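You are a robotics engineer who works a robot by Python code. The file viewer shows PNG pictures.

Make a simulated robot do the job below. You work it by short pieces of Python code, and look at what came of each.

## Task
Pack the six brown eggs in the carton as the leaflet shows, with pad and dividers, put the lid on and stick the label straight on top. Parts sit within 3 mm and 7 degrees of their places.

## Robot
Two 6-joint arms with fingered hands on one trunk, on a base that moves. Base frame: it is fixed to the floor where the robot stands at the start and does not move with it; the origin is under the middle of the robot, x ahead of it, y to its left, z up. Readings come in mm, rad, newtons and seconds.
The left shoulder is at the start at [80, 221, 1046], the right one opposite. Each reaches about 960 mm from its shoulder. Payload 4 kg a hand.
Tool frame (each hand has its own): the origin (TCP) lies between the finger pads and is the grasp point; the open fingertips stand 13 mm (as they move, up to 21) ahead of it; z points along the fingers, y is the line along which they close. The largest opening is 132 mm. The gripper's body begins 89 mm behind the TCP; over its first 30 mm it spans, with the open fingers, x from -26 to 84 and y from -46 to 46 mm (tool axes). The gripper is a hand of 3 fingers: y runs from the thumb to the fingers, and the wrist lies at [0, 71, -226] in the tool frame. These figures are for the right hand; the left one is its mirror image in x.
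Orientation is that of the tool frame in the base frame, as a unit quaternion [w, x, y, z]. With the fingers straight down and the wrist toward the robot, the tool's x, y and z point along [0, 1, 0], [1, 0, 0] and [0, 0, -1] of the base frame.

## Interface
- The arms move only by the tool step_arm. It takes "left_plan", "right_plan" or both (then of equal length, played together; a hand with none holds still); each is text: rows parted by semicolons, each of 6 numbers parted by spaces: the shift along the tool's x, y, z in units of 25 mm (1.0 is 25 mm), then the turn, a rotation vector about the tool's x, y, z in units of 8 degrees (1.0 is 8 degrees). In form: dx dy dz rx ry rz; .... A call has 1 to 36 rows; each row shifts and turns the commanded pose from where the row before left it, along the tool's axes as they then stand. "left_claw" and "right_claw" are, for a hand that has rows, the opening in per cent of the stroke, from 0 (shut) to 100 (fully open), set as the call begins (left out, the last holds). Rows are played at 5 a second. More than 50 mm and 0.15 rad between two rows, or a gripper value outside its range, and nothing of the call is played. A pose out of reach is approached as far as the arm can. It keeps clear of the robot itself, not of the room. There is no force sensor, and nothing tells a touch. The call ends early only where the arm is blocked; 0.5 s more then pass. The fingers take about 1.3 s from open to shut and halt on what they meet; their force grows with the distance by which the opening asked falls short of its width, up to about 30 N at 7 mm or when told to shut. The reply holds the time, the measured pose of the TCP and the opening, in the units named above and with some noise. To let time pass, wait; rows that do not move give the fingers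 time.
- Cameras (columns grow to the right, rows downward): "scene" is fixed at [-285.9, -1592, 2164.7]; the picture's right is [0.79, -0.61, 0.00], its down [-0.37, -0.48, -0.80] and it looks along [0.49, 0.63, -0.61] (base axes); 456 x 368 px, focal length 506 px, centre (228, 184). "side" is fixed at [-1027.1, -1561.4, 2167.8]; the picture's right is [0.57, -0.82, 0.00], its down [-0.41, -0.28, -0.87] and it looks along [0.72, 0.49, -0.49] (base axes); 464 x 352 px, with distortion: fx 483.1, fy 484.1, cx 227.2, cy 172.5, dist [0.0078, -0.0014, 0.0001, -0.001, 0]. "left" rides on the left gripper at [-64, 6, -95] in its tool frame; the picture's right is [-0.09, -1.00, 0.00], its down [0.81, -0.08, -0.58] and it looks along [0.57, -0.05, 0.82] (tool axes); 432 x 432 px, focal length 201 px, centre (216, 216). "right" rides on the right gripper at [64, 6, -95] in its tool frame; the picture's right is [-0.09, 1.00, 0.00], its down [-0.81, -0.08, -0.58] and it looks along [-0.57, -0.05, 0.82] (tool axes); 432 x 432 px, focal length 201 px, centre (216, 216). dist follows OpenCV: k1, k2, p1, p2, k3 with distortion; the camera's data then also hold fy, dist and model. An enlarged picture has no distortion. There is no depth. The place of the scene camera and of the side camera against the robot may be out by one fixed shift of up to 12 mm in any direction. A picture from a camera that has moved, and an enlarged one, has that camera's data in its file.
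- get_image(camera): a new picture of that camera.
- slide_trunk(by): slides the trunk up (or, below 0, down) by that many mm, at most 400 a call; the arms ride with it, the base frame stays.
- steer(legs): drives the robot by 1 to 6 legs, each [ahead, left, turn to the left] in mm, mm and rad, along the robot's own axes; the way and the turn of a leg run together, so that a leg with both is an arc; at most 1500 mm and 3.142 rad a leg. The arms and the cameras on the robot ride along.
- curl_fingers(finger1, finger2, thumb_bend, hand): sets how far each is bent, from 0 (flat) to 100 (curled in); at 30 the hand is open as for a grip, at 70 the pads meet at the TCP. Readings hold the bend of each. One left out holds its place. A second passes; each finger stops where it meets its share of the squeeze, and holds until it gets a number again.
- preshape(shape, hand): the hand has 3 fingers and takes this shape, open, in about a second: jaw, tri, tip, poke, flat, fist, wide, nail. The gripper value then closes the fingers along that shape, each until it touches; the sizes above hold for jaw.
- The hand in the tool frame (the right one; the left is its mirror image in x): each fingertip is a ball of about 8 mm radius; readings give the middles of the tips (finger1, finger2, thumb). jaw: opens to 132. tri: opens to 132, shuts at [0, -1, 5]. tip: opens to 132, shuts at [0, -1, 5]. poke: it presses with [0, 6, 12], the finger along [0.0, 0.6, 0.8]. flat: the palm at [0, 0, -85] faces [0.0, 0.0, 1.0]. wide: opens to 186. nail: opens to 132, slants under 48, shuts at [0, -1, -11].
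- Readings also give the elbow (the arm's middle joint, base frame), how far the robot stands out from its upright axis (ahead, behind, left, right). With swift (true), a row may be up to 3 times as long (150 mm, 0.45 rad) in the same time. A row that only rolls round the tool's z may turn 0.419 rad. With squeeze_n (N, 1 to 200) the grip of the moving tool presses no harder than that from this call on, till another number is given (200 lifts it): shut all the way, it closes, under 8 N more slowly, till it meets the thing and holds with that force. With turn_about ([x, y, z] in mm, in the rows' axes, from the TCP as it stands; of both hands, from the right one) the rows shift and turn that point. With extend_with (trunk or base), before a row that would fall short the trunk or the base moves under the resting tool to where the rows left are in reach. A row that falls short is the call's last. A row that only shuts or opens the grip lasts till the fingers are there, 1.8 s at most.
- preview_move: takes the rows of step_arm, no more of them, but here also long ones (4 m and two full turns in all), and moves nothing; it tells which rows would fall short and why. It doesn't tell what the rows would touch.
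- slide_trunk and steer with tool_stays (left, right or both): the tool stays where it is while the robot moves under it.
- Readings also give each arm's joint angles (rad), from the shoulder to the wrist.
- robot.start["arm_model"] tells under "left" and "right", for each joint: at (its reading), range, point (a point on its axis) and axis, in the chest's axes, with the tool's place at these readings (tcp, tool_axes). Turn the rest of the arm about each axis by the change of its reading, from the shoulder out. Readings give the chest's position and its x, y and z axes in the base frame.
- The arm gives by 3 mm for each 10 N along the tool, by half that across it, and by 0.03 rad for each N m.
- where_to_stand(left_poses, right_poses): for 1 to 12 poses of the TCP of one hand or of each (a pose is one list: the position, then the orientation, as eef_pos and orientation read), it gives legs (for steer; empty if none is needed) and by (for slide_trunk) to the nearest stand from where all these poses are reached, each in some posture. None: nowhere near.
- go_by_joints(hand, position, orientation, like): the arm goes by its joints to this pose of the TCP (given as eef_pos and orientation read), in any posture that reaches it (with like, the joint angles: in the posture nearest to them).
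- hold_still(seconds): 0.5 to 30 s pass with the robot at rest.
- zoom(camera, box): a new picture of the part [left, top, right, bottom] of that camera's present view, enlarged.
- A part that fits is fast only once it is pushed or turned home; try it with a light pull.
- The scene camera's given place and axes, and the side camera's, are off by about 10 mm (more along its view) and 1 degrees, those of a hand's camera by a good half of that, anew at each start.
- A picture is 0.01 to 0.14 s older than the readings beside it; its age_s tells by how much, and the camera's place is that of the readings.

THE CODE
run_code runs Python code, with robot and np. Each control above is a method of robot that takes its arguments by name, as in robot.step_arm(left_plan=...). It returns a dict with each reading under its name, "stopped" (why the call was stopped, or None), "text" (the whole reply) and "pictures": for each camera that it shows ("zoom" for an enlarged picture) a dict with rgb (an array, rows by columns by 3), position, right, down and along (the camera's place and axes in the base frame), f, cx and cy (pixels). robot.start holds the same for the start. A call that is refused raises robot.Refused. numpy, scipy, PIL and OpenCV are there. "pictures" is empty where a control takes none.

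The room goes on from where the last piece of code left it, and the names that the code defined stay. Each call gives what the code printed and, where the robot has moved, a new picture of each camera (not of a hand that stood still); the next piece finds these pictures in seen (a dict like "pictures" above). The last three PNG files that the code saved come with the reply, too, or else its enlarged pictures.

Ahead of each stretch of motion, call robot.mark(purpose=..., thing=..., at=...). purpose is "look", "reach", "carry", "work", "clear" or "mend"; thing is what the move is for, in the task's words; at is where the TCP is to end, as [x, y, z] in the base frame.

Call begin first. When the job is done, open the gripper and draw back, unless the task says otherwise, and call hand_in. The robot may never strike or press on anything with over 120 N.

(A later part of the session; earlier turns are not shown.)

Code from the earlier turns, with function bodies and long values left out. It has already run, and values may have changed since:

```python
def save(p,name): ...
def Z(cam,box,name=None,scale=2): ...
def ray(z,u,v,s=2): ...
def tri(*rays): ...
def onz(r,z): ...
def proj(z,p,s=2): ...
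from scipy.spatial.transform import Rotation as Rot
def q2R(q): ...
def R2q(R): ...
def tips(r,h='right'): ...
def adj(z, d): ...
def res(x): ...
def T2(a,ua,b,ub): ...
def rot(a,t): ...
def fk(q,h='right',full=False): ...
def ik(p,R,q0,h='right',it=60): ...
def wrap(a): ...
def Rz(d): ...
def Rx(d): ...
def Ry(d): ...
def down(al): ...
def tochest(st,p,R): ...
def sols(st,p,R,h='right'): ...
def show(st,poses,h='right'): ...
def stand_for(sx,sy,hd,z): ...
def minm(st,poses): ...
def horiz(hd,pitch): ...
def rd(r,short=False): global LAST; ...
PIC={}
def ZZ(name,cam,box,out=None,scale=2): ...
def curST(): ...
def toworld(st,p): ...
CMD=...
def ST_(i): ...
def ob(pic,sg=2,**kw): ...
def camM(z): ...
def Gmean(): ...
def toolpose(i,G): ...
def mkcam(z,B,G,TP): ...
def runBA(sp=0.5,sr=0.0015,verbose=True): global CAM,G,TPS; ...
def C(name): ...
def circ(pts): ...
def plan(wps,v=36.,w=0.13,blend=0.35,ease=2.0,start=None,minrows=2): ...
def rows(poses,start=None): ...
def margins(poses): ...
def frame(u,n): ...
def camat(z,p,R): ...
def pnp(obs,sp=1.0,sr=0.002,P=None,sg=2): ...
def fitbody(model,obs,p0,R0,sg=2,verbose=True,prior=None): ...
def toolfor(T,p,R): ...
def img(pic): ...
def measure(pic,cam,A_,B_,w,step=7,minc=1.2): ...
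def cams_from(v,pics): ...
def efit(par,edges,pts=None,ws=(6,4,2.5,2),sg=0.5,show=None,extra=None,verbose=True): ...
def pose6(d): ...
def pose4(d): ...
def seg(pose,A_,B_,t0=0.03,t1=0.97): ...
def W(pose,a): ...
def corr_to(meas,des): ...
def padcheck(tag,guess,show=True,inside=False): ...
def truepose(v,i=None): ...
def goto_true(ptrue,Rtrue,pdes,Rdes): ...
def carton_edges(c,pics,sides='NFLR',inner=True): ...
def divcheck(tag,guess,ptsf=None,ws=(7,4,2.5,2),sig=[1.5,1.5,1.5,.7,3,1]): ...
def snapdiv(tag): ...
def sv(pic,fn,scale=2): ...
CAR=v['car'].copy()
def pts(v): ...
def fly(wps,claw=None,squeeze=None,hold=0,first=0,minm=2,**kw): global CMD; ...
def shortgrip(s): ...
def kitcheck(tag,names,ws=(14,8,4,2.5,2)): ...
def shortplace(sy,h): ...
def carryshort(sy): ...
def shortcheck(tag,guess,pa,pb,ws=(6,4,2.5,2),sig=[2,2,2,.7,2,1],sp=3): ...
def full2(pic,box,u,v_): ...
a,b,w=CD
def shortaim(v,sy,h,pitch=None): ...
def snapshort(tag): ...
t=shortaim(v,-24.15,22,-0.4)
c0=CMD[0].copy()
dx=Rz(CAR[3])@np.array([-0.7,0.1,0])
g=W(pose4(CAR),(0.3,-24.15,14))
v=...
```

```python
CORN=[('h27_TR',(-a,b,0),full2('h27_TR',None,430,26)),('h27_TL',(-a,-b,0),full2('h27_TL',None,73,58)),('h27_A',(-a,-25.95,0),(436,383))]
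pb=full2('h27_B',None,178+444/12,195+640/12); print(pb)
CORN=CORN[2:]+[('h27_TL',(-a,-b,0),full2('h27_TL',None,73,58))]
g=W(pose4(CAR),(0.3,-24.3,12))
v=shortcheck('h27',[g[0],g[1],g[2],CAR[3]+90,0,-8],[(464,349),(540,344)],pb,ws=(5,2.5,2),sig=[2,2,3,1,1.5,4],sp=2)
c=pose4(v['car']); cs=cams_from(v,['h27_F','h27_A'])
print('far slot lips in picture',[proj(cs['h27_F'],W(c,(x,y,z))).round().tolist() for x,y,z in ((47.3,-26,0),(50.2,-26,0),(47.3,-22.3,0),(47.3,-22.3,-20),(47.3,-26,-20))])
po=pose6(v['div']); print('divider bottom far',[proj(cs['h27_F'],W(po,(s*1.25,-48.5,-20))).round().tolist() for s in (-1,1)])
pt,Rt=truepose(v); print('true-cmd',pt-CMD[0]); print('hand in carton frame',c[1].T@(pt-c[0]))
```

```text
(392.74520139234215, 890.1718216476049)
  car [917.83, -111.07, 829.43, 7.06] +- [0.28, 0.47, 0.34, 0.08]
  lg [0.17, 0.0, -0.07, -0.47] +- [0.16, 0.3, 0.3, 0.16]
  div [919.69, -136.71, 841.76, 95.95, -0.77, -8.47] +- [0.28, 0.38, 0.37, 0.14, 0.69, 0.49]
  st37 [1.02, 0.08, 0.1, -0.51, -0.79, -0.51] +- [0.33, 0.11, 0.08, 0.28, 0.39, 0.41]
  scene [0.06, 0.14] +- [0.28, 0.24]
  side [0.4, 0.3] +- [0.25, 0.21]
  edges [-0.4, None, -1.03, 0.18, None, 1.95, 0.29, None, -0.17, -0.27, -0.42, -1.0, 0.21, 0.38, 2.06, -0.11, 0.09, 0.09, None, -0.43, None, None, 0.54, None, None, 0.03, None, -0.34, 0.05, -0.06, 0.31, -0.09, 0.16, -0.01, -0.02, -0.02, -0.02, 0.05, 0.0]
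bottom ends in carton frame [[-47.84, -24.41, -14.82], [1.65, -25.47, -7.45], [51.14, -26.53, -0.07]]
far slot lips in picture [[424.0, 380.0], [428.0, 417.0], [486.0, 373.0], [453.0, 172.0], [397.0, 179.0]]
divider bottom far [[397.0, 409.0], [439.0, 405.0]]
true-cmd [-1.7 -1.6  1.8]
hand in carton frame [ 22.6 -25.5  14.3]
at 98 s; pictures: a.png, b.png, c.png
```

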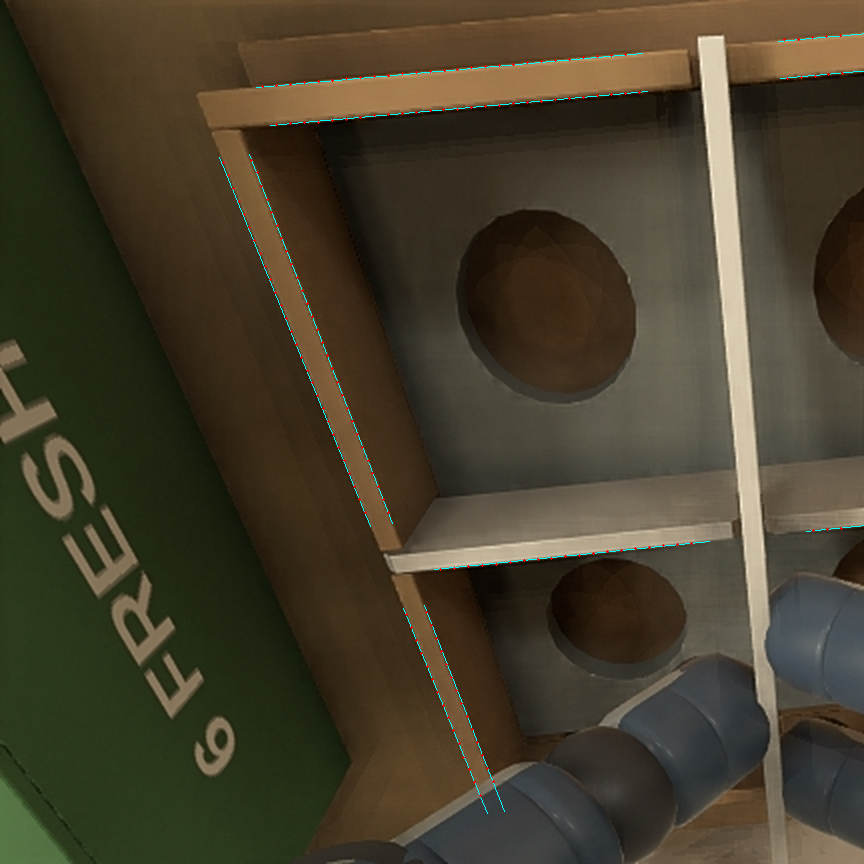

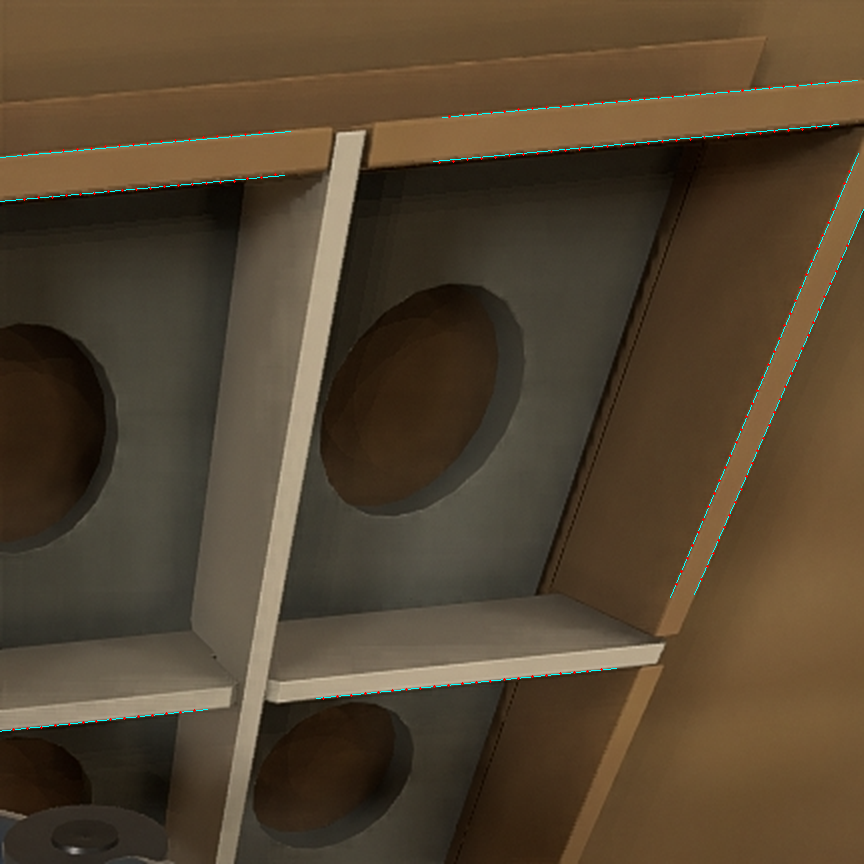

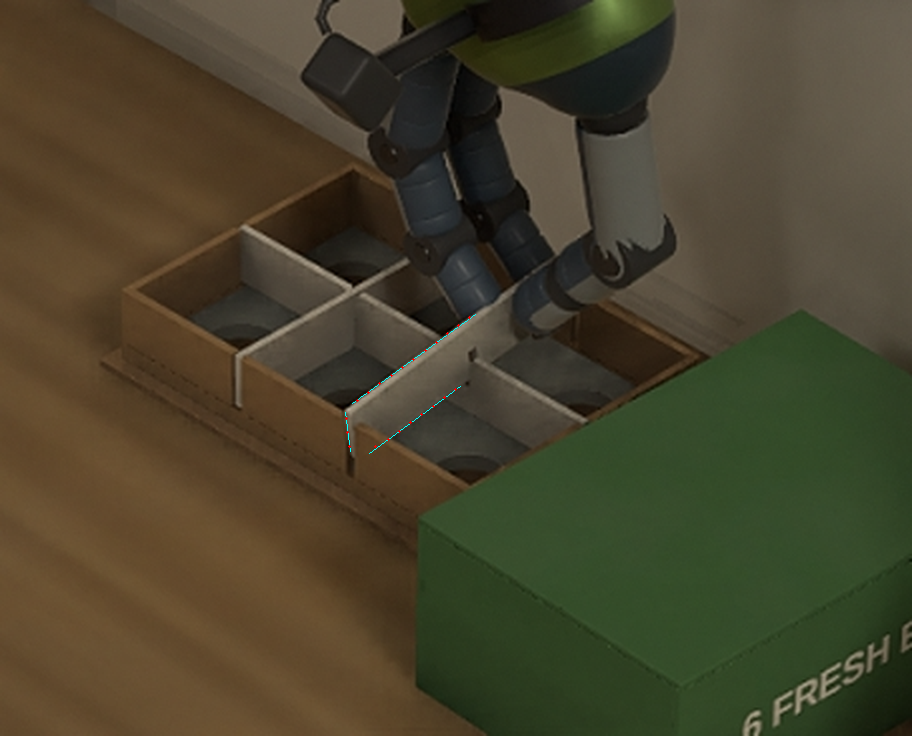

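```python
CORN+=[('h27_TR',(-a,26.0,0),(372,124)),('h27_TR',(-a,22.3,0),(331,128)),('h27_TR',(0.4+1.25,b-1.3,0),(657,663)),('h27_TL',(0.4+1.25,-b+1.3,0),(397,573)),('h27_F',(a-w,-22.3,-20),(445,172))]*3
v=shortcheck('h27',[g[0],g[1],g[2],CAR[3]+90,0,-8],[(464,349),(540,344)],pb,ws=(3,2.5,2),sig=[2,2,3,1,1.5,4],sp=2)
c=pose4(v['car']); cs=cams_from(v,['h27_F','h27_A'])
print('far slot lips in picture',[proj(cs['h27_F'],W(c,(x,y,z))).round().tolist() for x,y,z in ((47.3,-26,0),(50.2,-26,0),(47.3,-22.3,0),(47.3,-22.3,-20),(47.3,-26,-20))])
po=pose6(v['div']); print('divider bottom far',[proj(cs['h27_F'],W(po,(s*1.25,-48.5,-20))).round().tolist() for s in (-1,1)])
pt,Rt=truepose(v); print('true-cmd',pt-CMD[0],np.degrees(Rot.from_matrix(Rt@CMD[1].T).as_rotvec()).round(2).tolist()); print('hand in carton frame',c[1].T@(pt-c[0]))
```

```text
car [917.88, -111.46, 829.28, 7.06] +- [0.25, 0.26, 0.28, 0.08]
  lg [0.3, 0.0, -0.05, -0.16] +- [0.14, 0.3, 0.29, 0.09]
  div [919.63, -136.46, 841.91, 96.04, -0.64, -8.79] +- [0.24, 0.27, 0.29, 0.14, 0.66, 0.44]
  st37 [0.34, 0.08, 0.11, -0.5, -0.49, -0.12] +- [0.17, 0.1, 0.08, 0.25, 0.28, 0.3]
  scene [0.19, 0.05] +- [0.23, 0.21]
  side [0.39, 0.25] +- [0.25, 0.2]
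  edges [-0.38, None, -0.97, 0.34, None, 2.34, 0.3, None, -0.14, -0.28, -0.37, -0.95, 0.34, 0.45, 2.32, -0.08, 0.05, 0.1, None, -0.37, None, None, 0.52, None, None, 0.01, None, -0.2, -0.02, -0.11, 0.16, 0.01, 0.05, -0.03, 0.0, -0.07, -0.05, 0.03, -0.07]
bottom ends in carton frame [[-47.73, -23.89, -14.77], [1.73, -24.86, -7.13], [51.18, -25.82, 0.52]]
far slot lips in picture [[414.0, 375.0], [418.0, 412.0], [477.0, 368.0], [448.0, 169.0], [392.0, 175.0]]
divider bottom far [[400.0, 410.0], [442.0, 406.0]]
true-cmd [-1.7 -1.3  2.2] [0.11, 0.01, 0.2]
hand in carton frame [ 22.6 -24.8  14.9]
at 98 s; pictures: a.png, b.png, c.png
```

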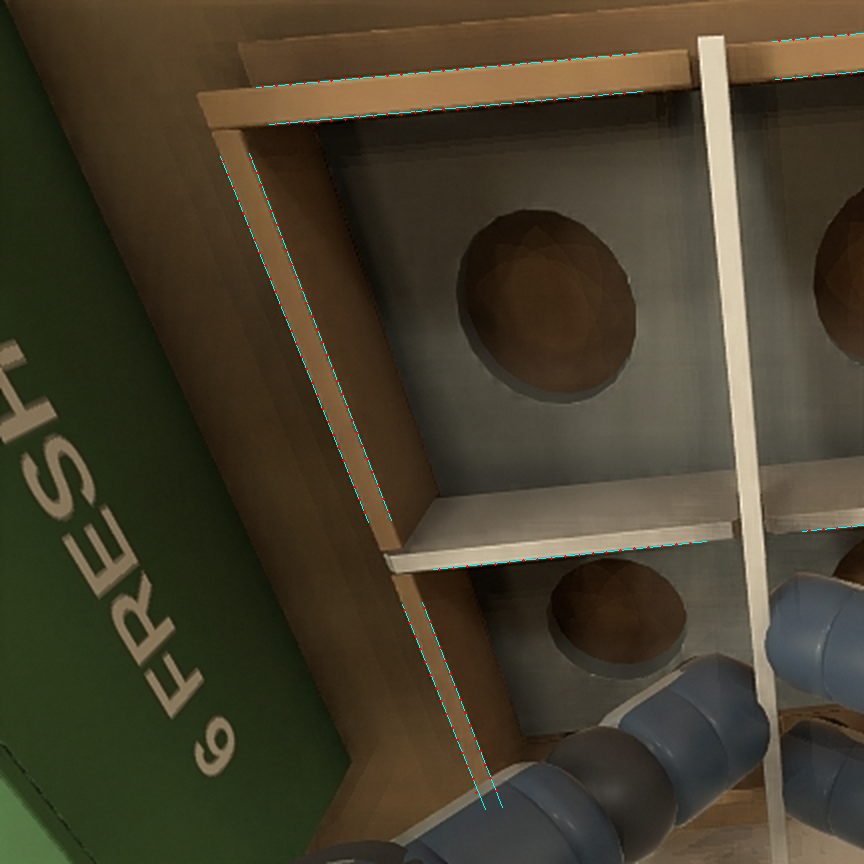

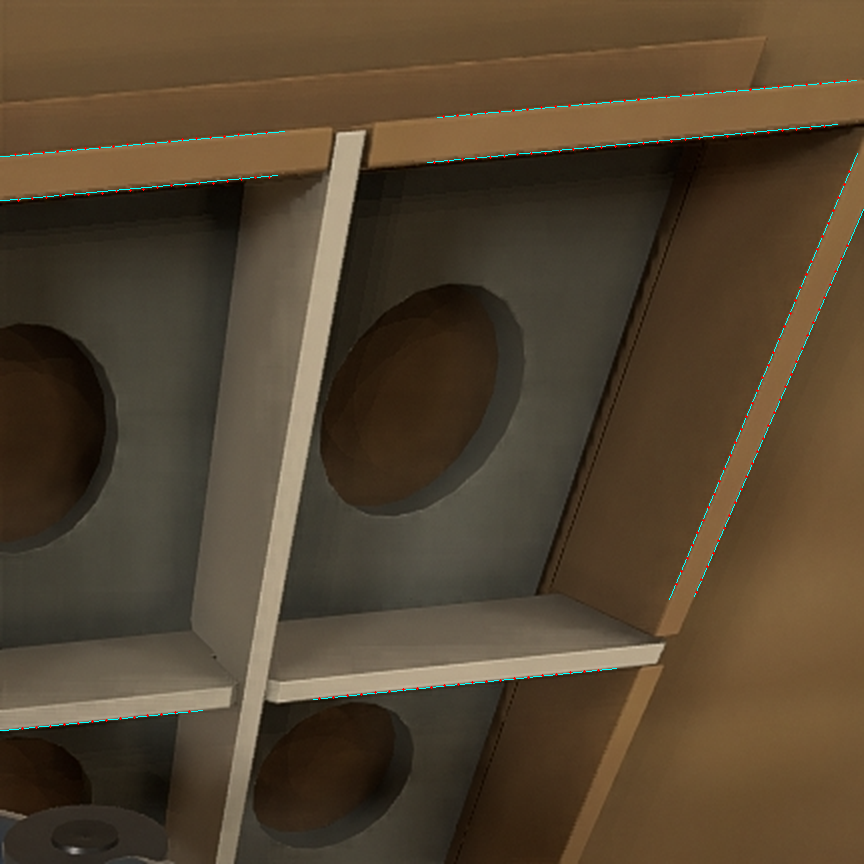

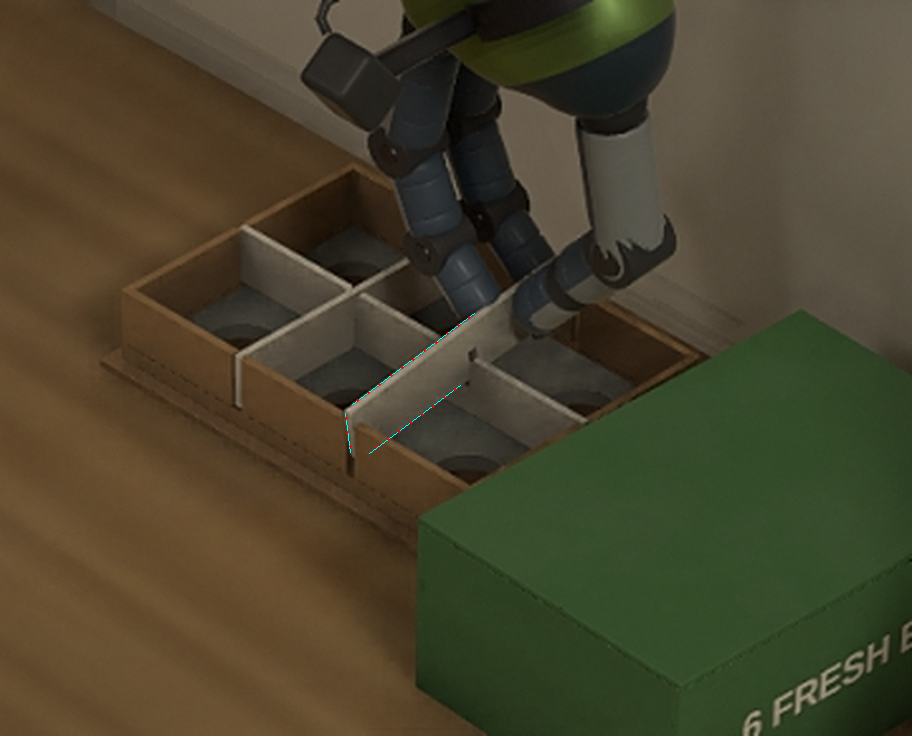

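```python
robot.mark(purpose="mend",thing="second short divider",at=(CMD[0]+[0,1,-14]).tolist())
c0=CMD[0].copy(); R0=CMD[1].copy()
r=fly([(c0+[0,0,3.2],R0,2),(c0+Rz(CAR[3])@np.array([-0.6,0.7,3.2]),Rz(0.8)@R0,0.6)],ease=1,w=0.01)
snapshort('h28'); ZZ('h28_F','right',[178,195,250,267])
sv('h28_A','a.png'); sv('h28_F','b.png'); sv('h28_all','c.png')
```

```text
t 99.2 stopped None p [945.0, -132.9, 846.5] alpha 98.5 z [0.049, 0.092, -0.995] w 1.3
 q [-4.0, 18.0, 0.0, 62.0, -34.0, -88.0, -68.0] tips [[11.4, 7.5, 5.1], [-12.0, 6.0, 3.6], [-0.4, -7.5, 3.4]] bend [70.0, 71.0, 72.0] chest [333.9, -110.6, 1520.0] base [330.9, -111.8, 0.363]
 err [ 0.6 -1.5  1.4] [-0.29, -0.05, -0.29] rows 5 margin (27, 4)
at 99 s; pictures: scene, side, a.png, b.png, c.png
```

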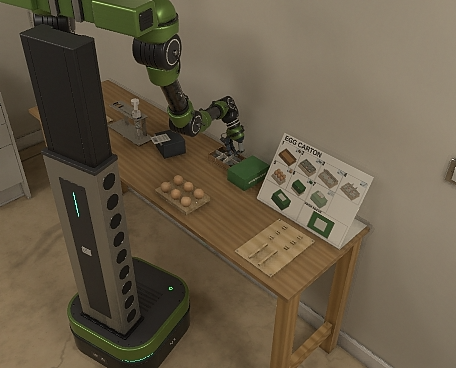

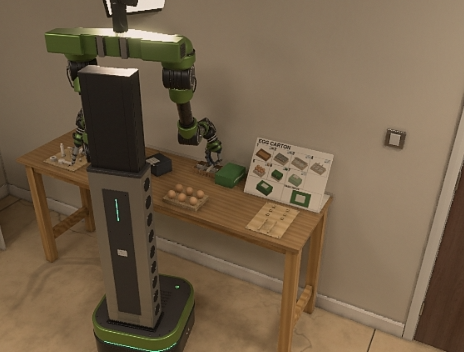

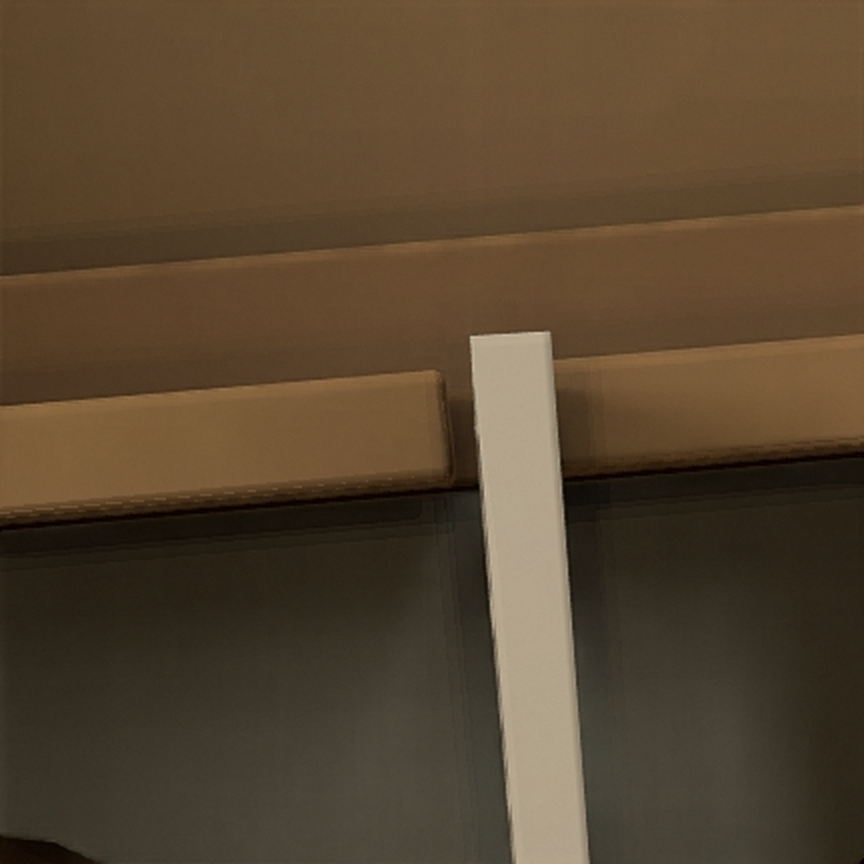

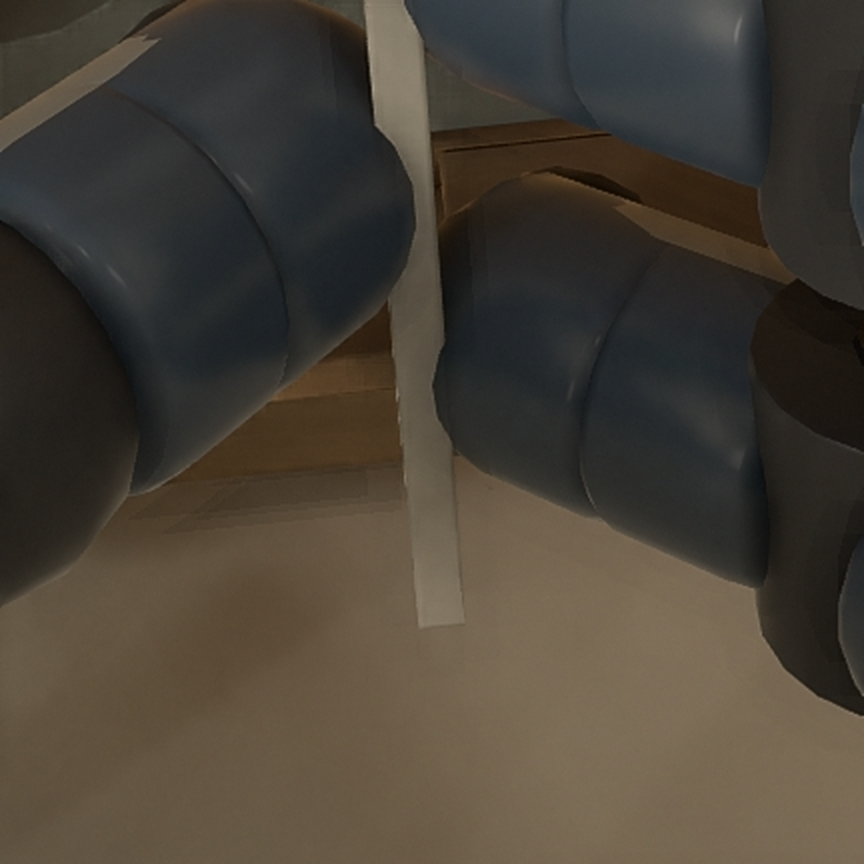

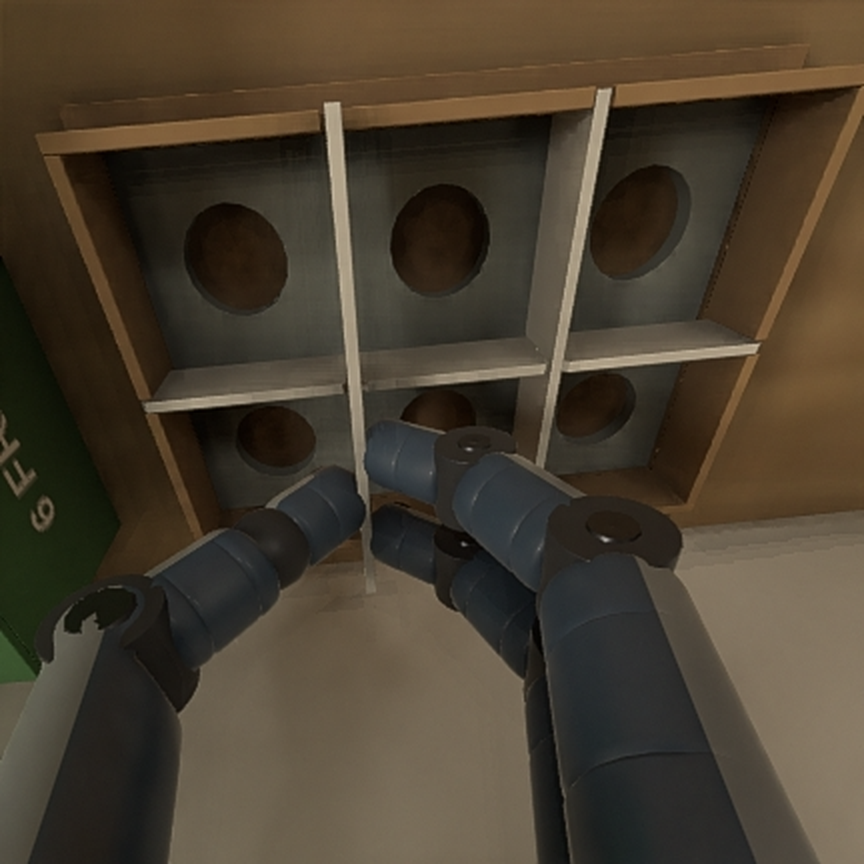

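```python
def fromall(pic,u,v_,src):
    z=PIC[src]; s=z['f']/201.1
    return full2(pic,None,216+(u/2-z['cx'])/s,216+(v_/2-z['cy'])/s)
CORN=[('h28_A',(-a,-25.95,0),(442,370)),('h28_all',(-a,-b,0),(36,134)),('h28_all',(-a,26,0),(614,87)),('h28_all',(a-w,b-w,0),(690,503)),('h28_F',(a-w,-22.3,-20),(441,152))]*2
pb=fromall('h28_B',441,626,'h28_F')
v=shortcheck('h28',[g[0],g[1],g[2]+1.5,CAR[3]+89.5,0,-7.5],[(471,337),(550,331)],pb,ws=(3,2.5,2),sig=[2,2,3,1,1.5,4],sp=2)
def farreport(v,F):
    c=pose4(v['car']); cs=cams_from(v,[F])
    print('far slot lips in picture',[proj(cs[F],W(c,(x,y,z))).round().tolist() for x,y,z in ((47.3,-26,0),(50.2,-26,0),(47.3,-22.3,0),(47.3,-22.3,-20),(47.3,-26,-20))])
    po=pose6(v['div']); print('divider bottom far',[proj(cs[F],W(po,(s*1.25,-48.5,-20))).round().tolist() for s in (-1,1)])
    pt,Rt=truepose(v); print('true-cmd',pt-CMD[0],np.degrees(Rot.from_matrix(Rt@CMD[1].T).as_rotvec()).round(2).tolist()); print('hand in carton frame',c[1].T@(pt-c[0]))
farreport(v,'h28_F'); sv('h28_B','a.png'); sv('side_h28','b.png')
```

```text
car [917.76, -111.48, 829.18, 7.06] +- [0.28, 0.26, 0.29, 0.07]
  lg [0.39, -0.0, -0.03, 0.04] +- [0.13, 0.3, 0.29, 0.07]
  div [920.06, -136.07, 844.77, 96.13, -0.23, -5.85] +- [0.27, 0.26, 0.31, 0.11, 0.66, 0.44]
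  st38 [0.07, 0.05, -0.03, -0.59, 0.92, -0.47] +- [0.13, 0.1, 0.07, 0.27, 0.27, 0.31]
  scene [0.26, 0.09] +- [0.24, 0.22]
  side [0.4, 0.29] +- [0.25, 0.2]
  edges [0.02, None, -0.06, 0.85, None, -0.88, 0.27, None, -0.11, -0.05, -0.19, -0.29, 0.68, 0.82, 0.13, -0.16, 0.12, 0.08, None, -0.46, None, None, 0.52, None, None, -0.0, None, -0.05, 0.06, -0.11, 0.03, 0.06, 0.01, -0.21, -0.02, -0.01, -0.04, 0.06, -0.02]
bottom ends in carton frame [[-48.48, -23.8, -9.42], [1.3, -24.63, -4.31], [51.08, -25.47, 0.79]]
far slot lips in picture [[404.0, 350.0], [408.0, 386.0], [466.0, 343.0], [440.0, 148.0], [384.0, 153.0]]
divider bottom far [[396.0, 386.0], [437.0, 382.0]]
true-cmd [-0.8 -1.4  0.8] [-0.25, -0.02, -0.32]
hand in carton frame [ 23.  -24.4  16.8]
at 99 s; pictures: c.png, a.png, b.png
```

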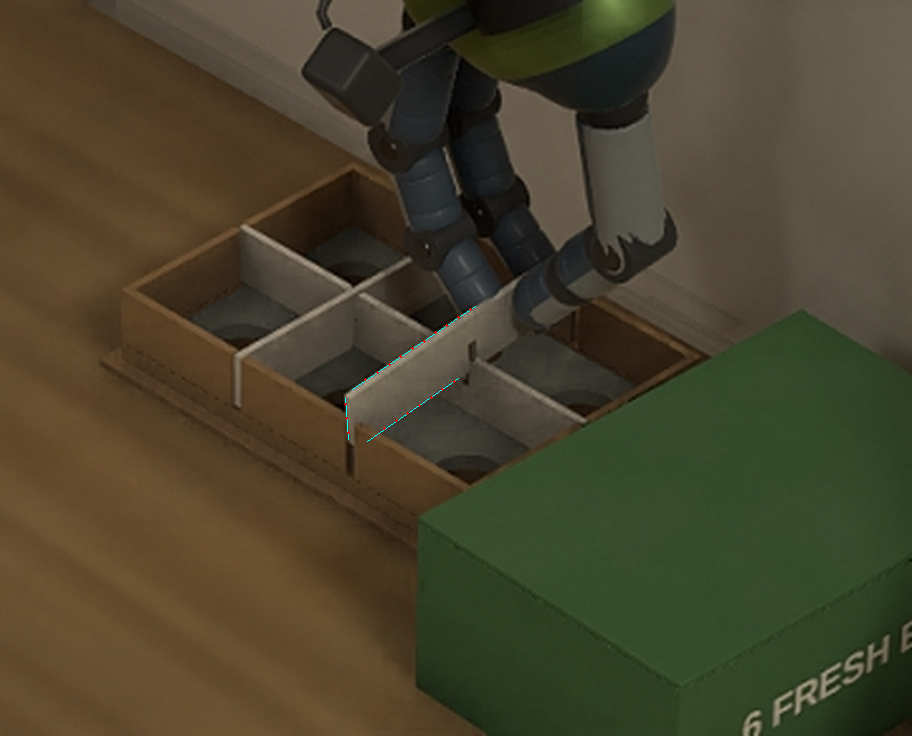

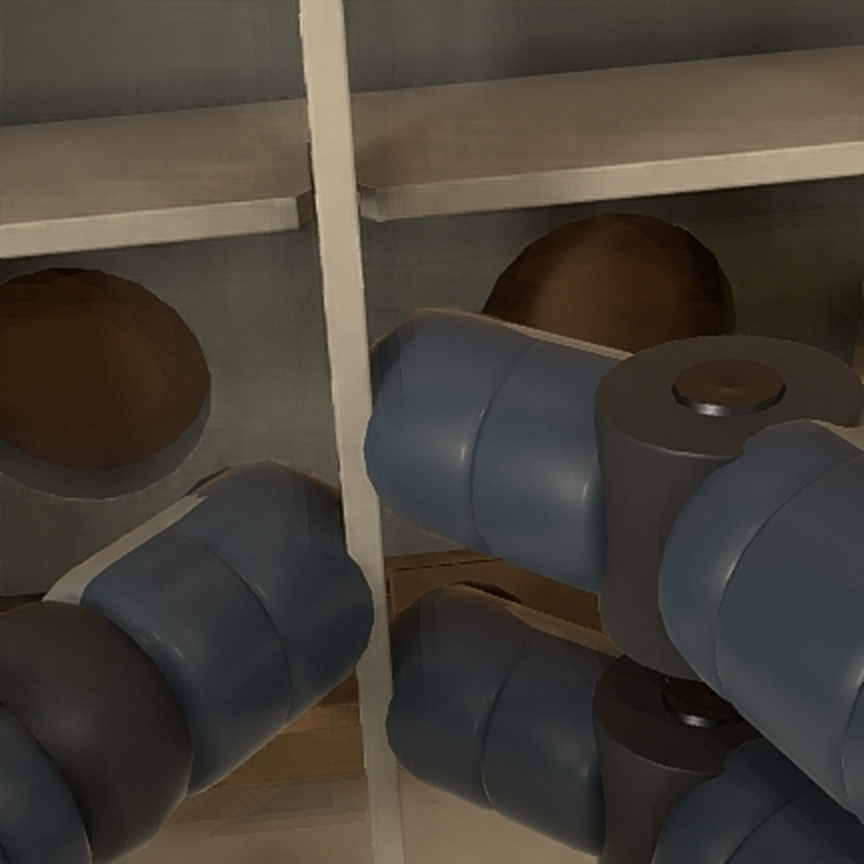

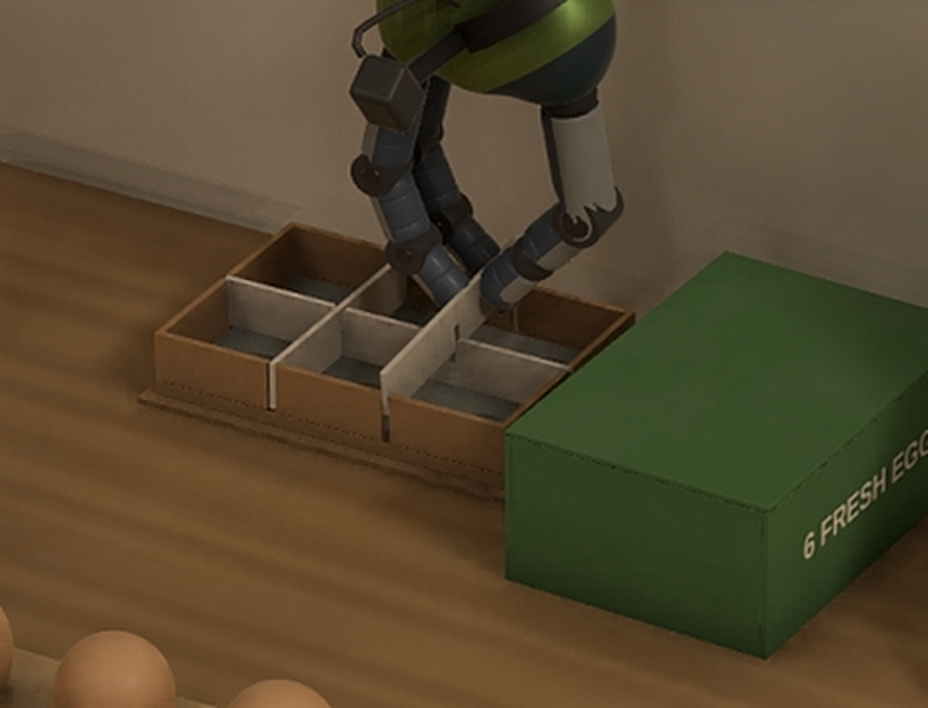

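```python
c0=CMD[0].copy(); R0=CMD[1].copy()
r=fly([(c0+[0,0,1.5],R0,1.5),(c0+Rz(CAR[3])@np.array([-0.3,0.9,1.5]),Rz(0.9)@R0,0.5)],ease=1,w=0.008)
snapshort('h29'); ZZ('h29_F','right',[178,195,250,267])
sv('h29_A','a.png'); sv('h29_F','b.png'); sv('h29_all','c.png')
```

```text
t 100.6 stopped None p [943.8, -132.4, 847.3] alpha 99.5 z [0.047, 0.092, -0.995] w 0.1
 q [-5.0, 18.0, 0.0, 62.0, -35.0, -88.0, -69.0] tips [[11.4, 7.5, 5.1], [-12.2, 6.3, 5.1], [-0.4, -7.5, 3.4]] bend [70.0, 71.0, 72.0] chest [334.1, -110.6, 1520.0] base [330.9, -111.8, 0.363]
 err [-0.2 -1.8  0.7] [-0.32, 0.02, -0.27] rows 4 margin (27, 4)
at 101 s; pictures: scene, side, a.png, b.png, c.png
```

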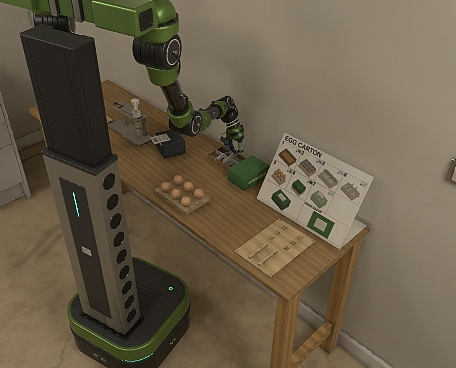

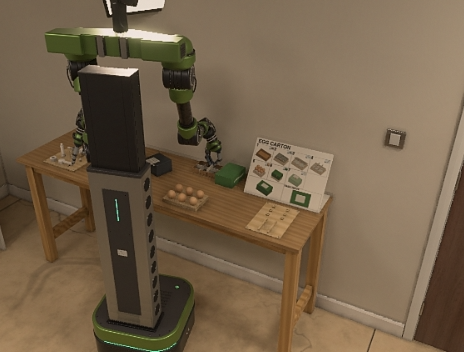

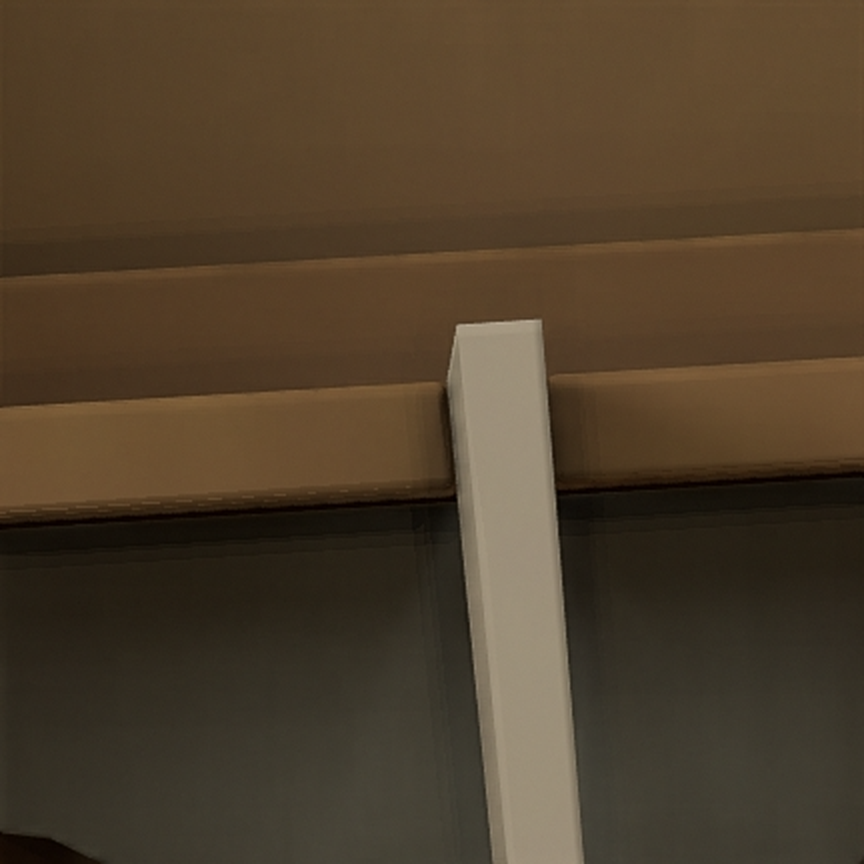

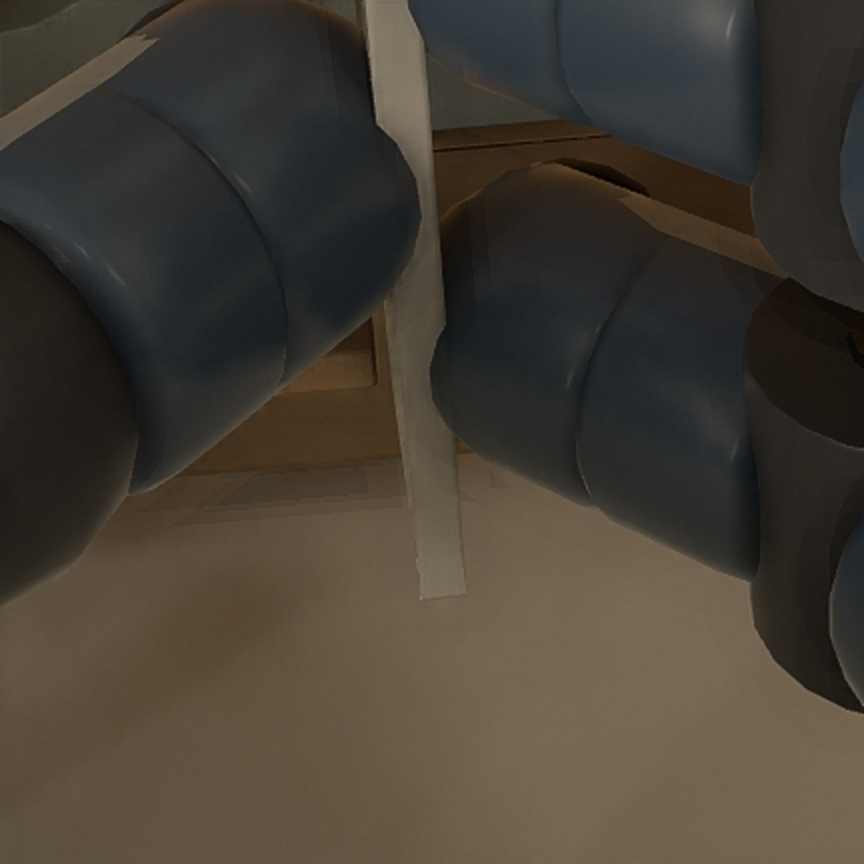

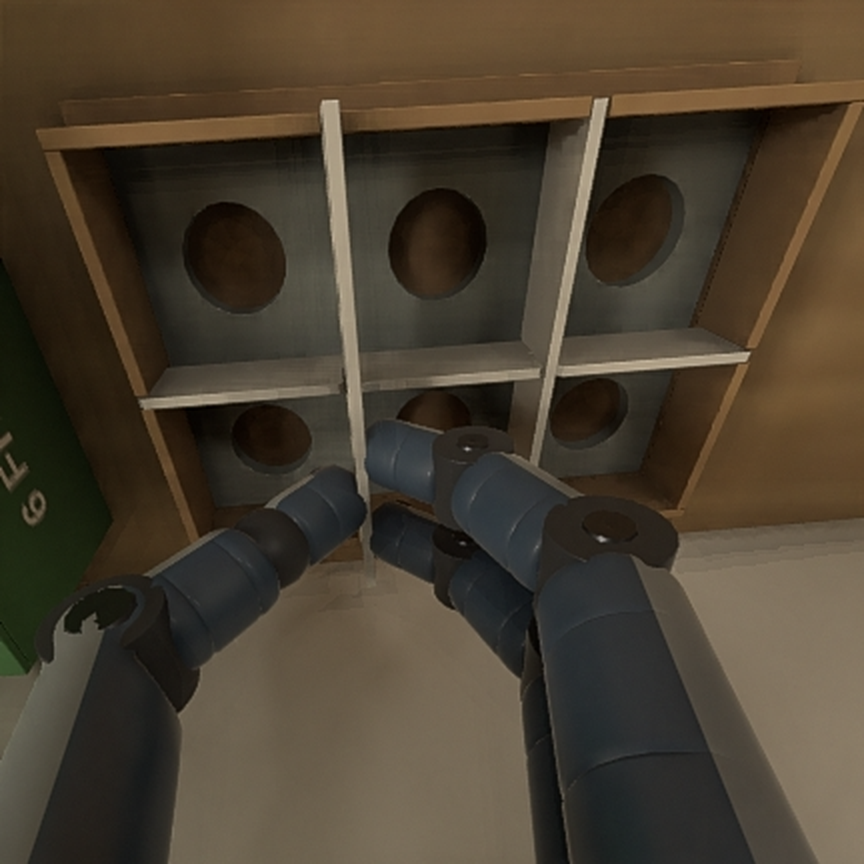

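```python
CORN=[('h29_A',(-a,-25.95,0),(442,381)),('h29_all',(-a,-b,0),(36,130)),('h29_all',(-a,26,0),(611,97)),('h29_F',(a,-26,0),(376,386))]*2
pb=fromall('h29_B',443,598,'h29_F')
v=shortcheck('h29',[g[0],g[1],g[2]+4,CAR[3]+90.5,0,-1],[(457,325),(541,319)],pb,ws=(4,2.5,2),sig=[2,2,3,1,1.5,4],sp=2)
farreport(v,'h29_F'); sv('h29_B','a.png'); sv('side_h29','b.png')
```

```text
car [917.85, -111.36, 829.43, 7.06] +- [0.26, 0.29, 0.34, 0.08]
  lg [0.42, -0.0, -0.02, 0.08] +- [0.13, 0.3, 0.29, 0.07]
  div [919.9, -135.4, 846.8, 96.91, 0.92, -2.04] +- [0.26, 0.3, 0.35, 0.1, 0.73, 0.43]
  st39 [-0.07, -0.01, 0.11, -0.1, 1.38, -0.22] +- [0.12, 0.09, 0.08, 0.26, 0.3, 0.35]
  scene [0.04, 0.13] +- [0.29, 0.24]
  side [0.4, 0.27] +- [0.25, 0.2]
  edges [-0.0, None, -0.06, 0.77, None, -0.85, 0.29, None, -0.1, -0.09, -0.18, -0.27, 0.54, 0.82, 0.12, -0.17, 0.13, 0.08, None, -0.38, None, None, 0.53, None, None, -0.01, None, -0.04, 0.02, -0.08, 0.02, 0.05, -0.05, 0.33, -0.45, 0.07, -0.04, 0.2, -0.04]
bottom ends in carton frame [[-50.23, -24.34, -4.4], [-0.21, -24.44, -2.62], [49.81, -24.54, -0.84]]
far slot lips in picture [[371.0, 348.0], [375.0, 384.0], [433.0, 342.0], [411.0, 148.0], [356.0, 152.0]]
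divider bottom far [[375.0, 350.0], [416.0, 346.0]]
true-cmd [-0.8 -0.7  0.4] [-0.41, 0.01, -0.11]
hand in carton frame [ 22.7 -22.9  17.6]
at 101 s; pictures: c.png, a.png, b.png
```

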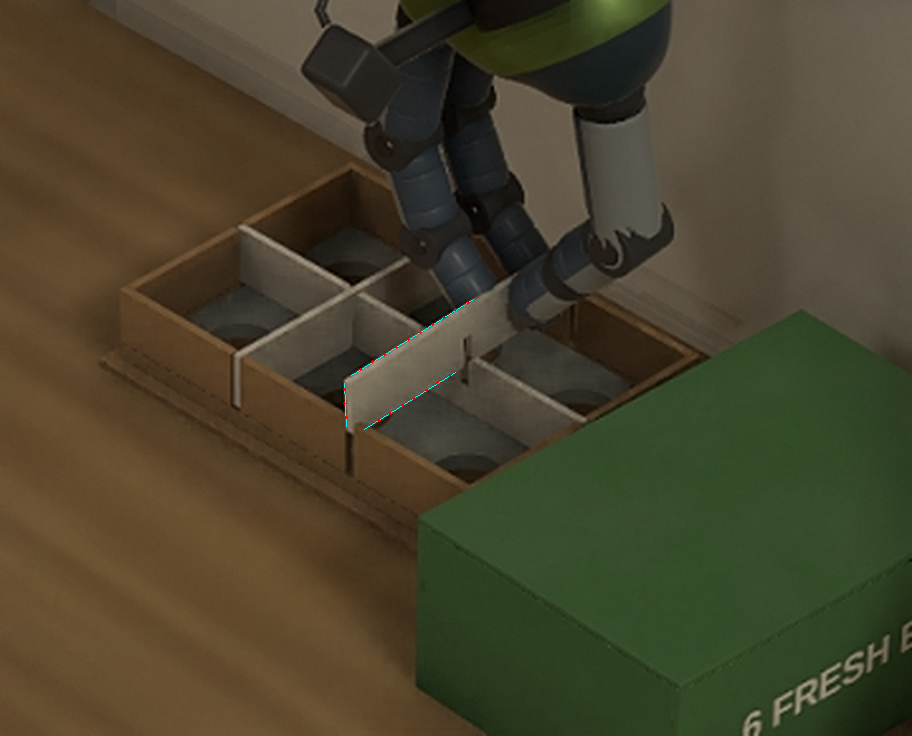

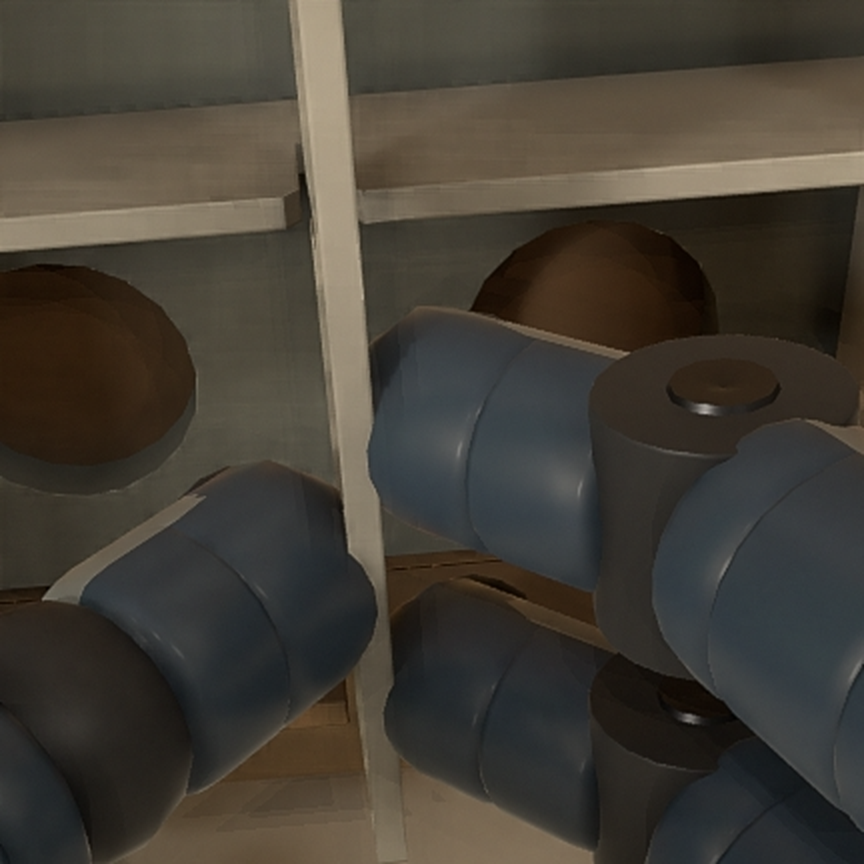

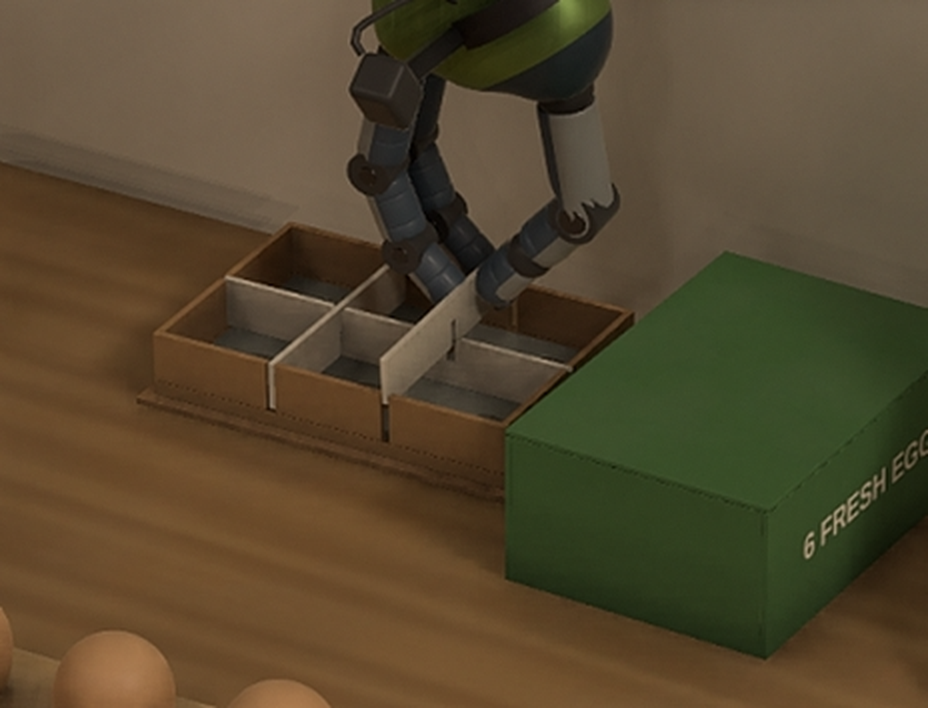

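```python
d=v['div'].copy(); d[4]=1.2
t=corr_to(pose6(d),(W(pose4(v['car']),(0.1,-24.1,11.5)),Rz(v['car'][3]+90))); print(t[0]-CMD[0])
r=fly([t+(1.5,)],ease=1,w=0.02)
snapshort('h30'); ZZ('h30_F','right',[178,195,250,267])
sv('h30_A','a.png'); sv('h30_B','b.png'); sv('side_h30','c.png')
```

```text
[ 1.   0.2 -6.7]
t 102.1 stopped None p [944.7, -130.6, 838.5] alpha 99.6 z [0.009, 0.107, -0.994] w 0.1
 q [-4.0, 20.0, 0.0, 59.0, -33.0, -87.0, -70.0] tips [[11.4, 7.5, 5.1], [-12.2, 6.3, 5.1], [-0.4, -7.5, 3.4]] bend [70.0, 71.0, 72.0] chest [334.3, -110.6, 1520.0] base [330.9, -111.8, 0.363]
 err [-0.3 -0.3 -1.4] [-0.41, -0.02, -0.04] rows 6 margin (27, 4)
at 102 s; pictures: scene, right, side, a.png, b.png, c.png
```

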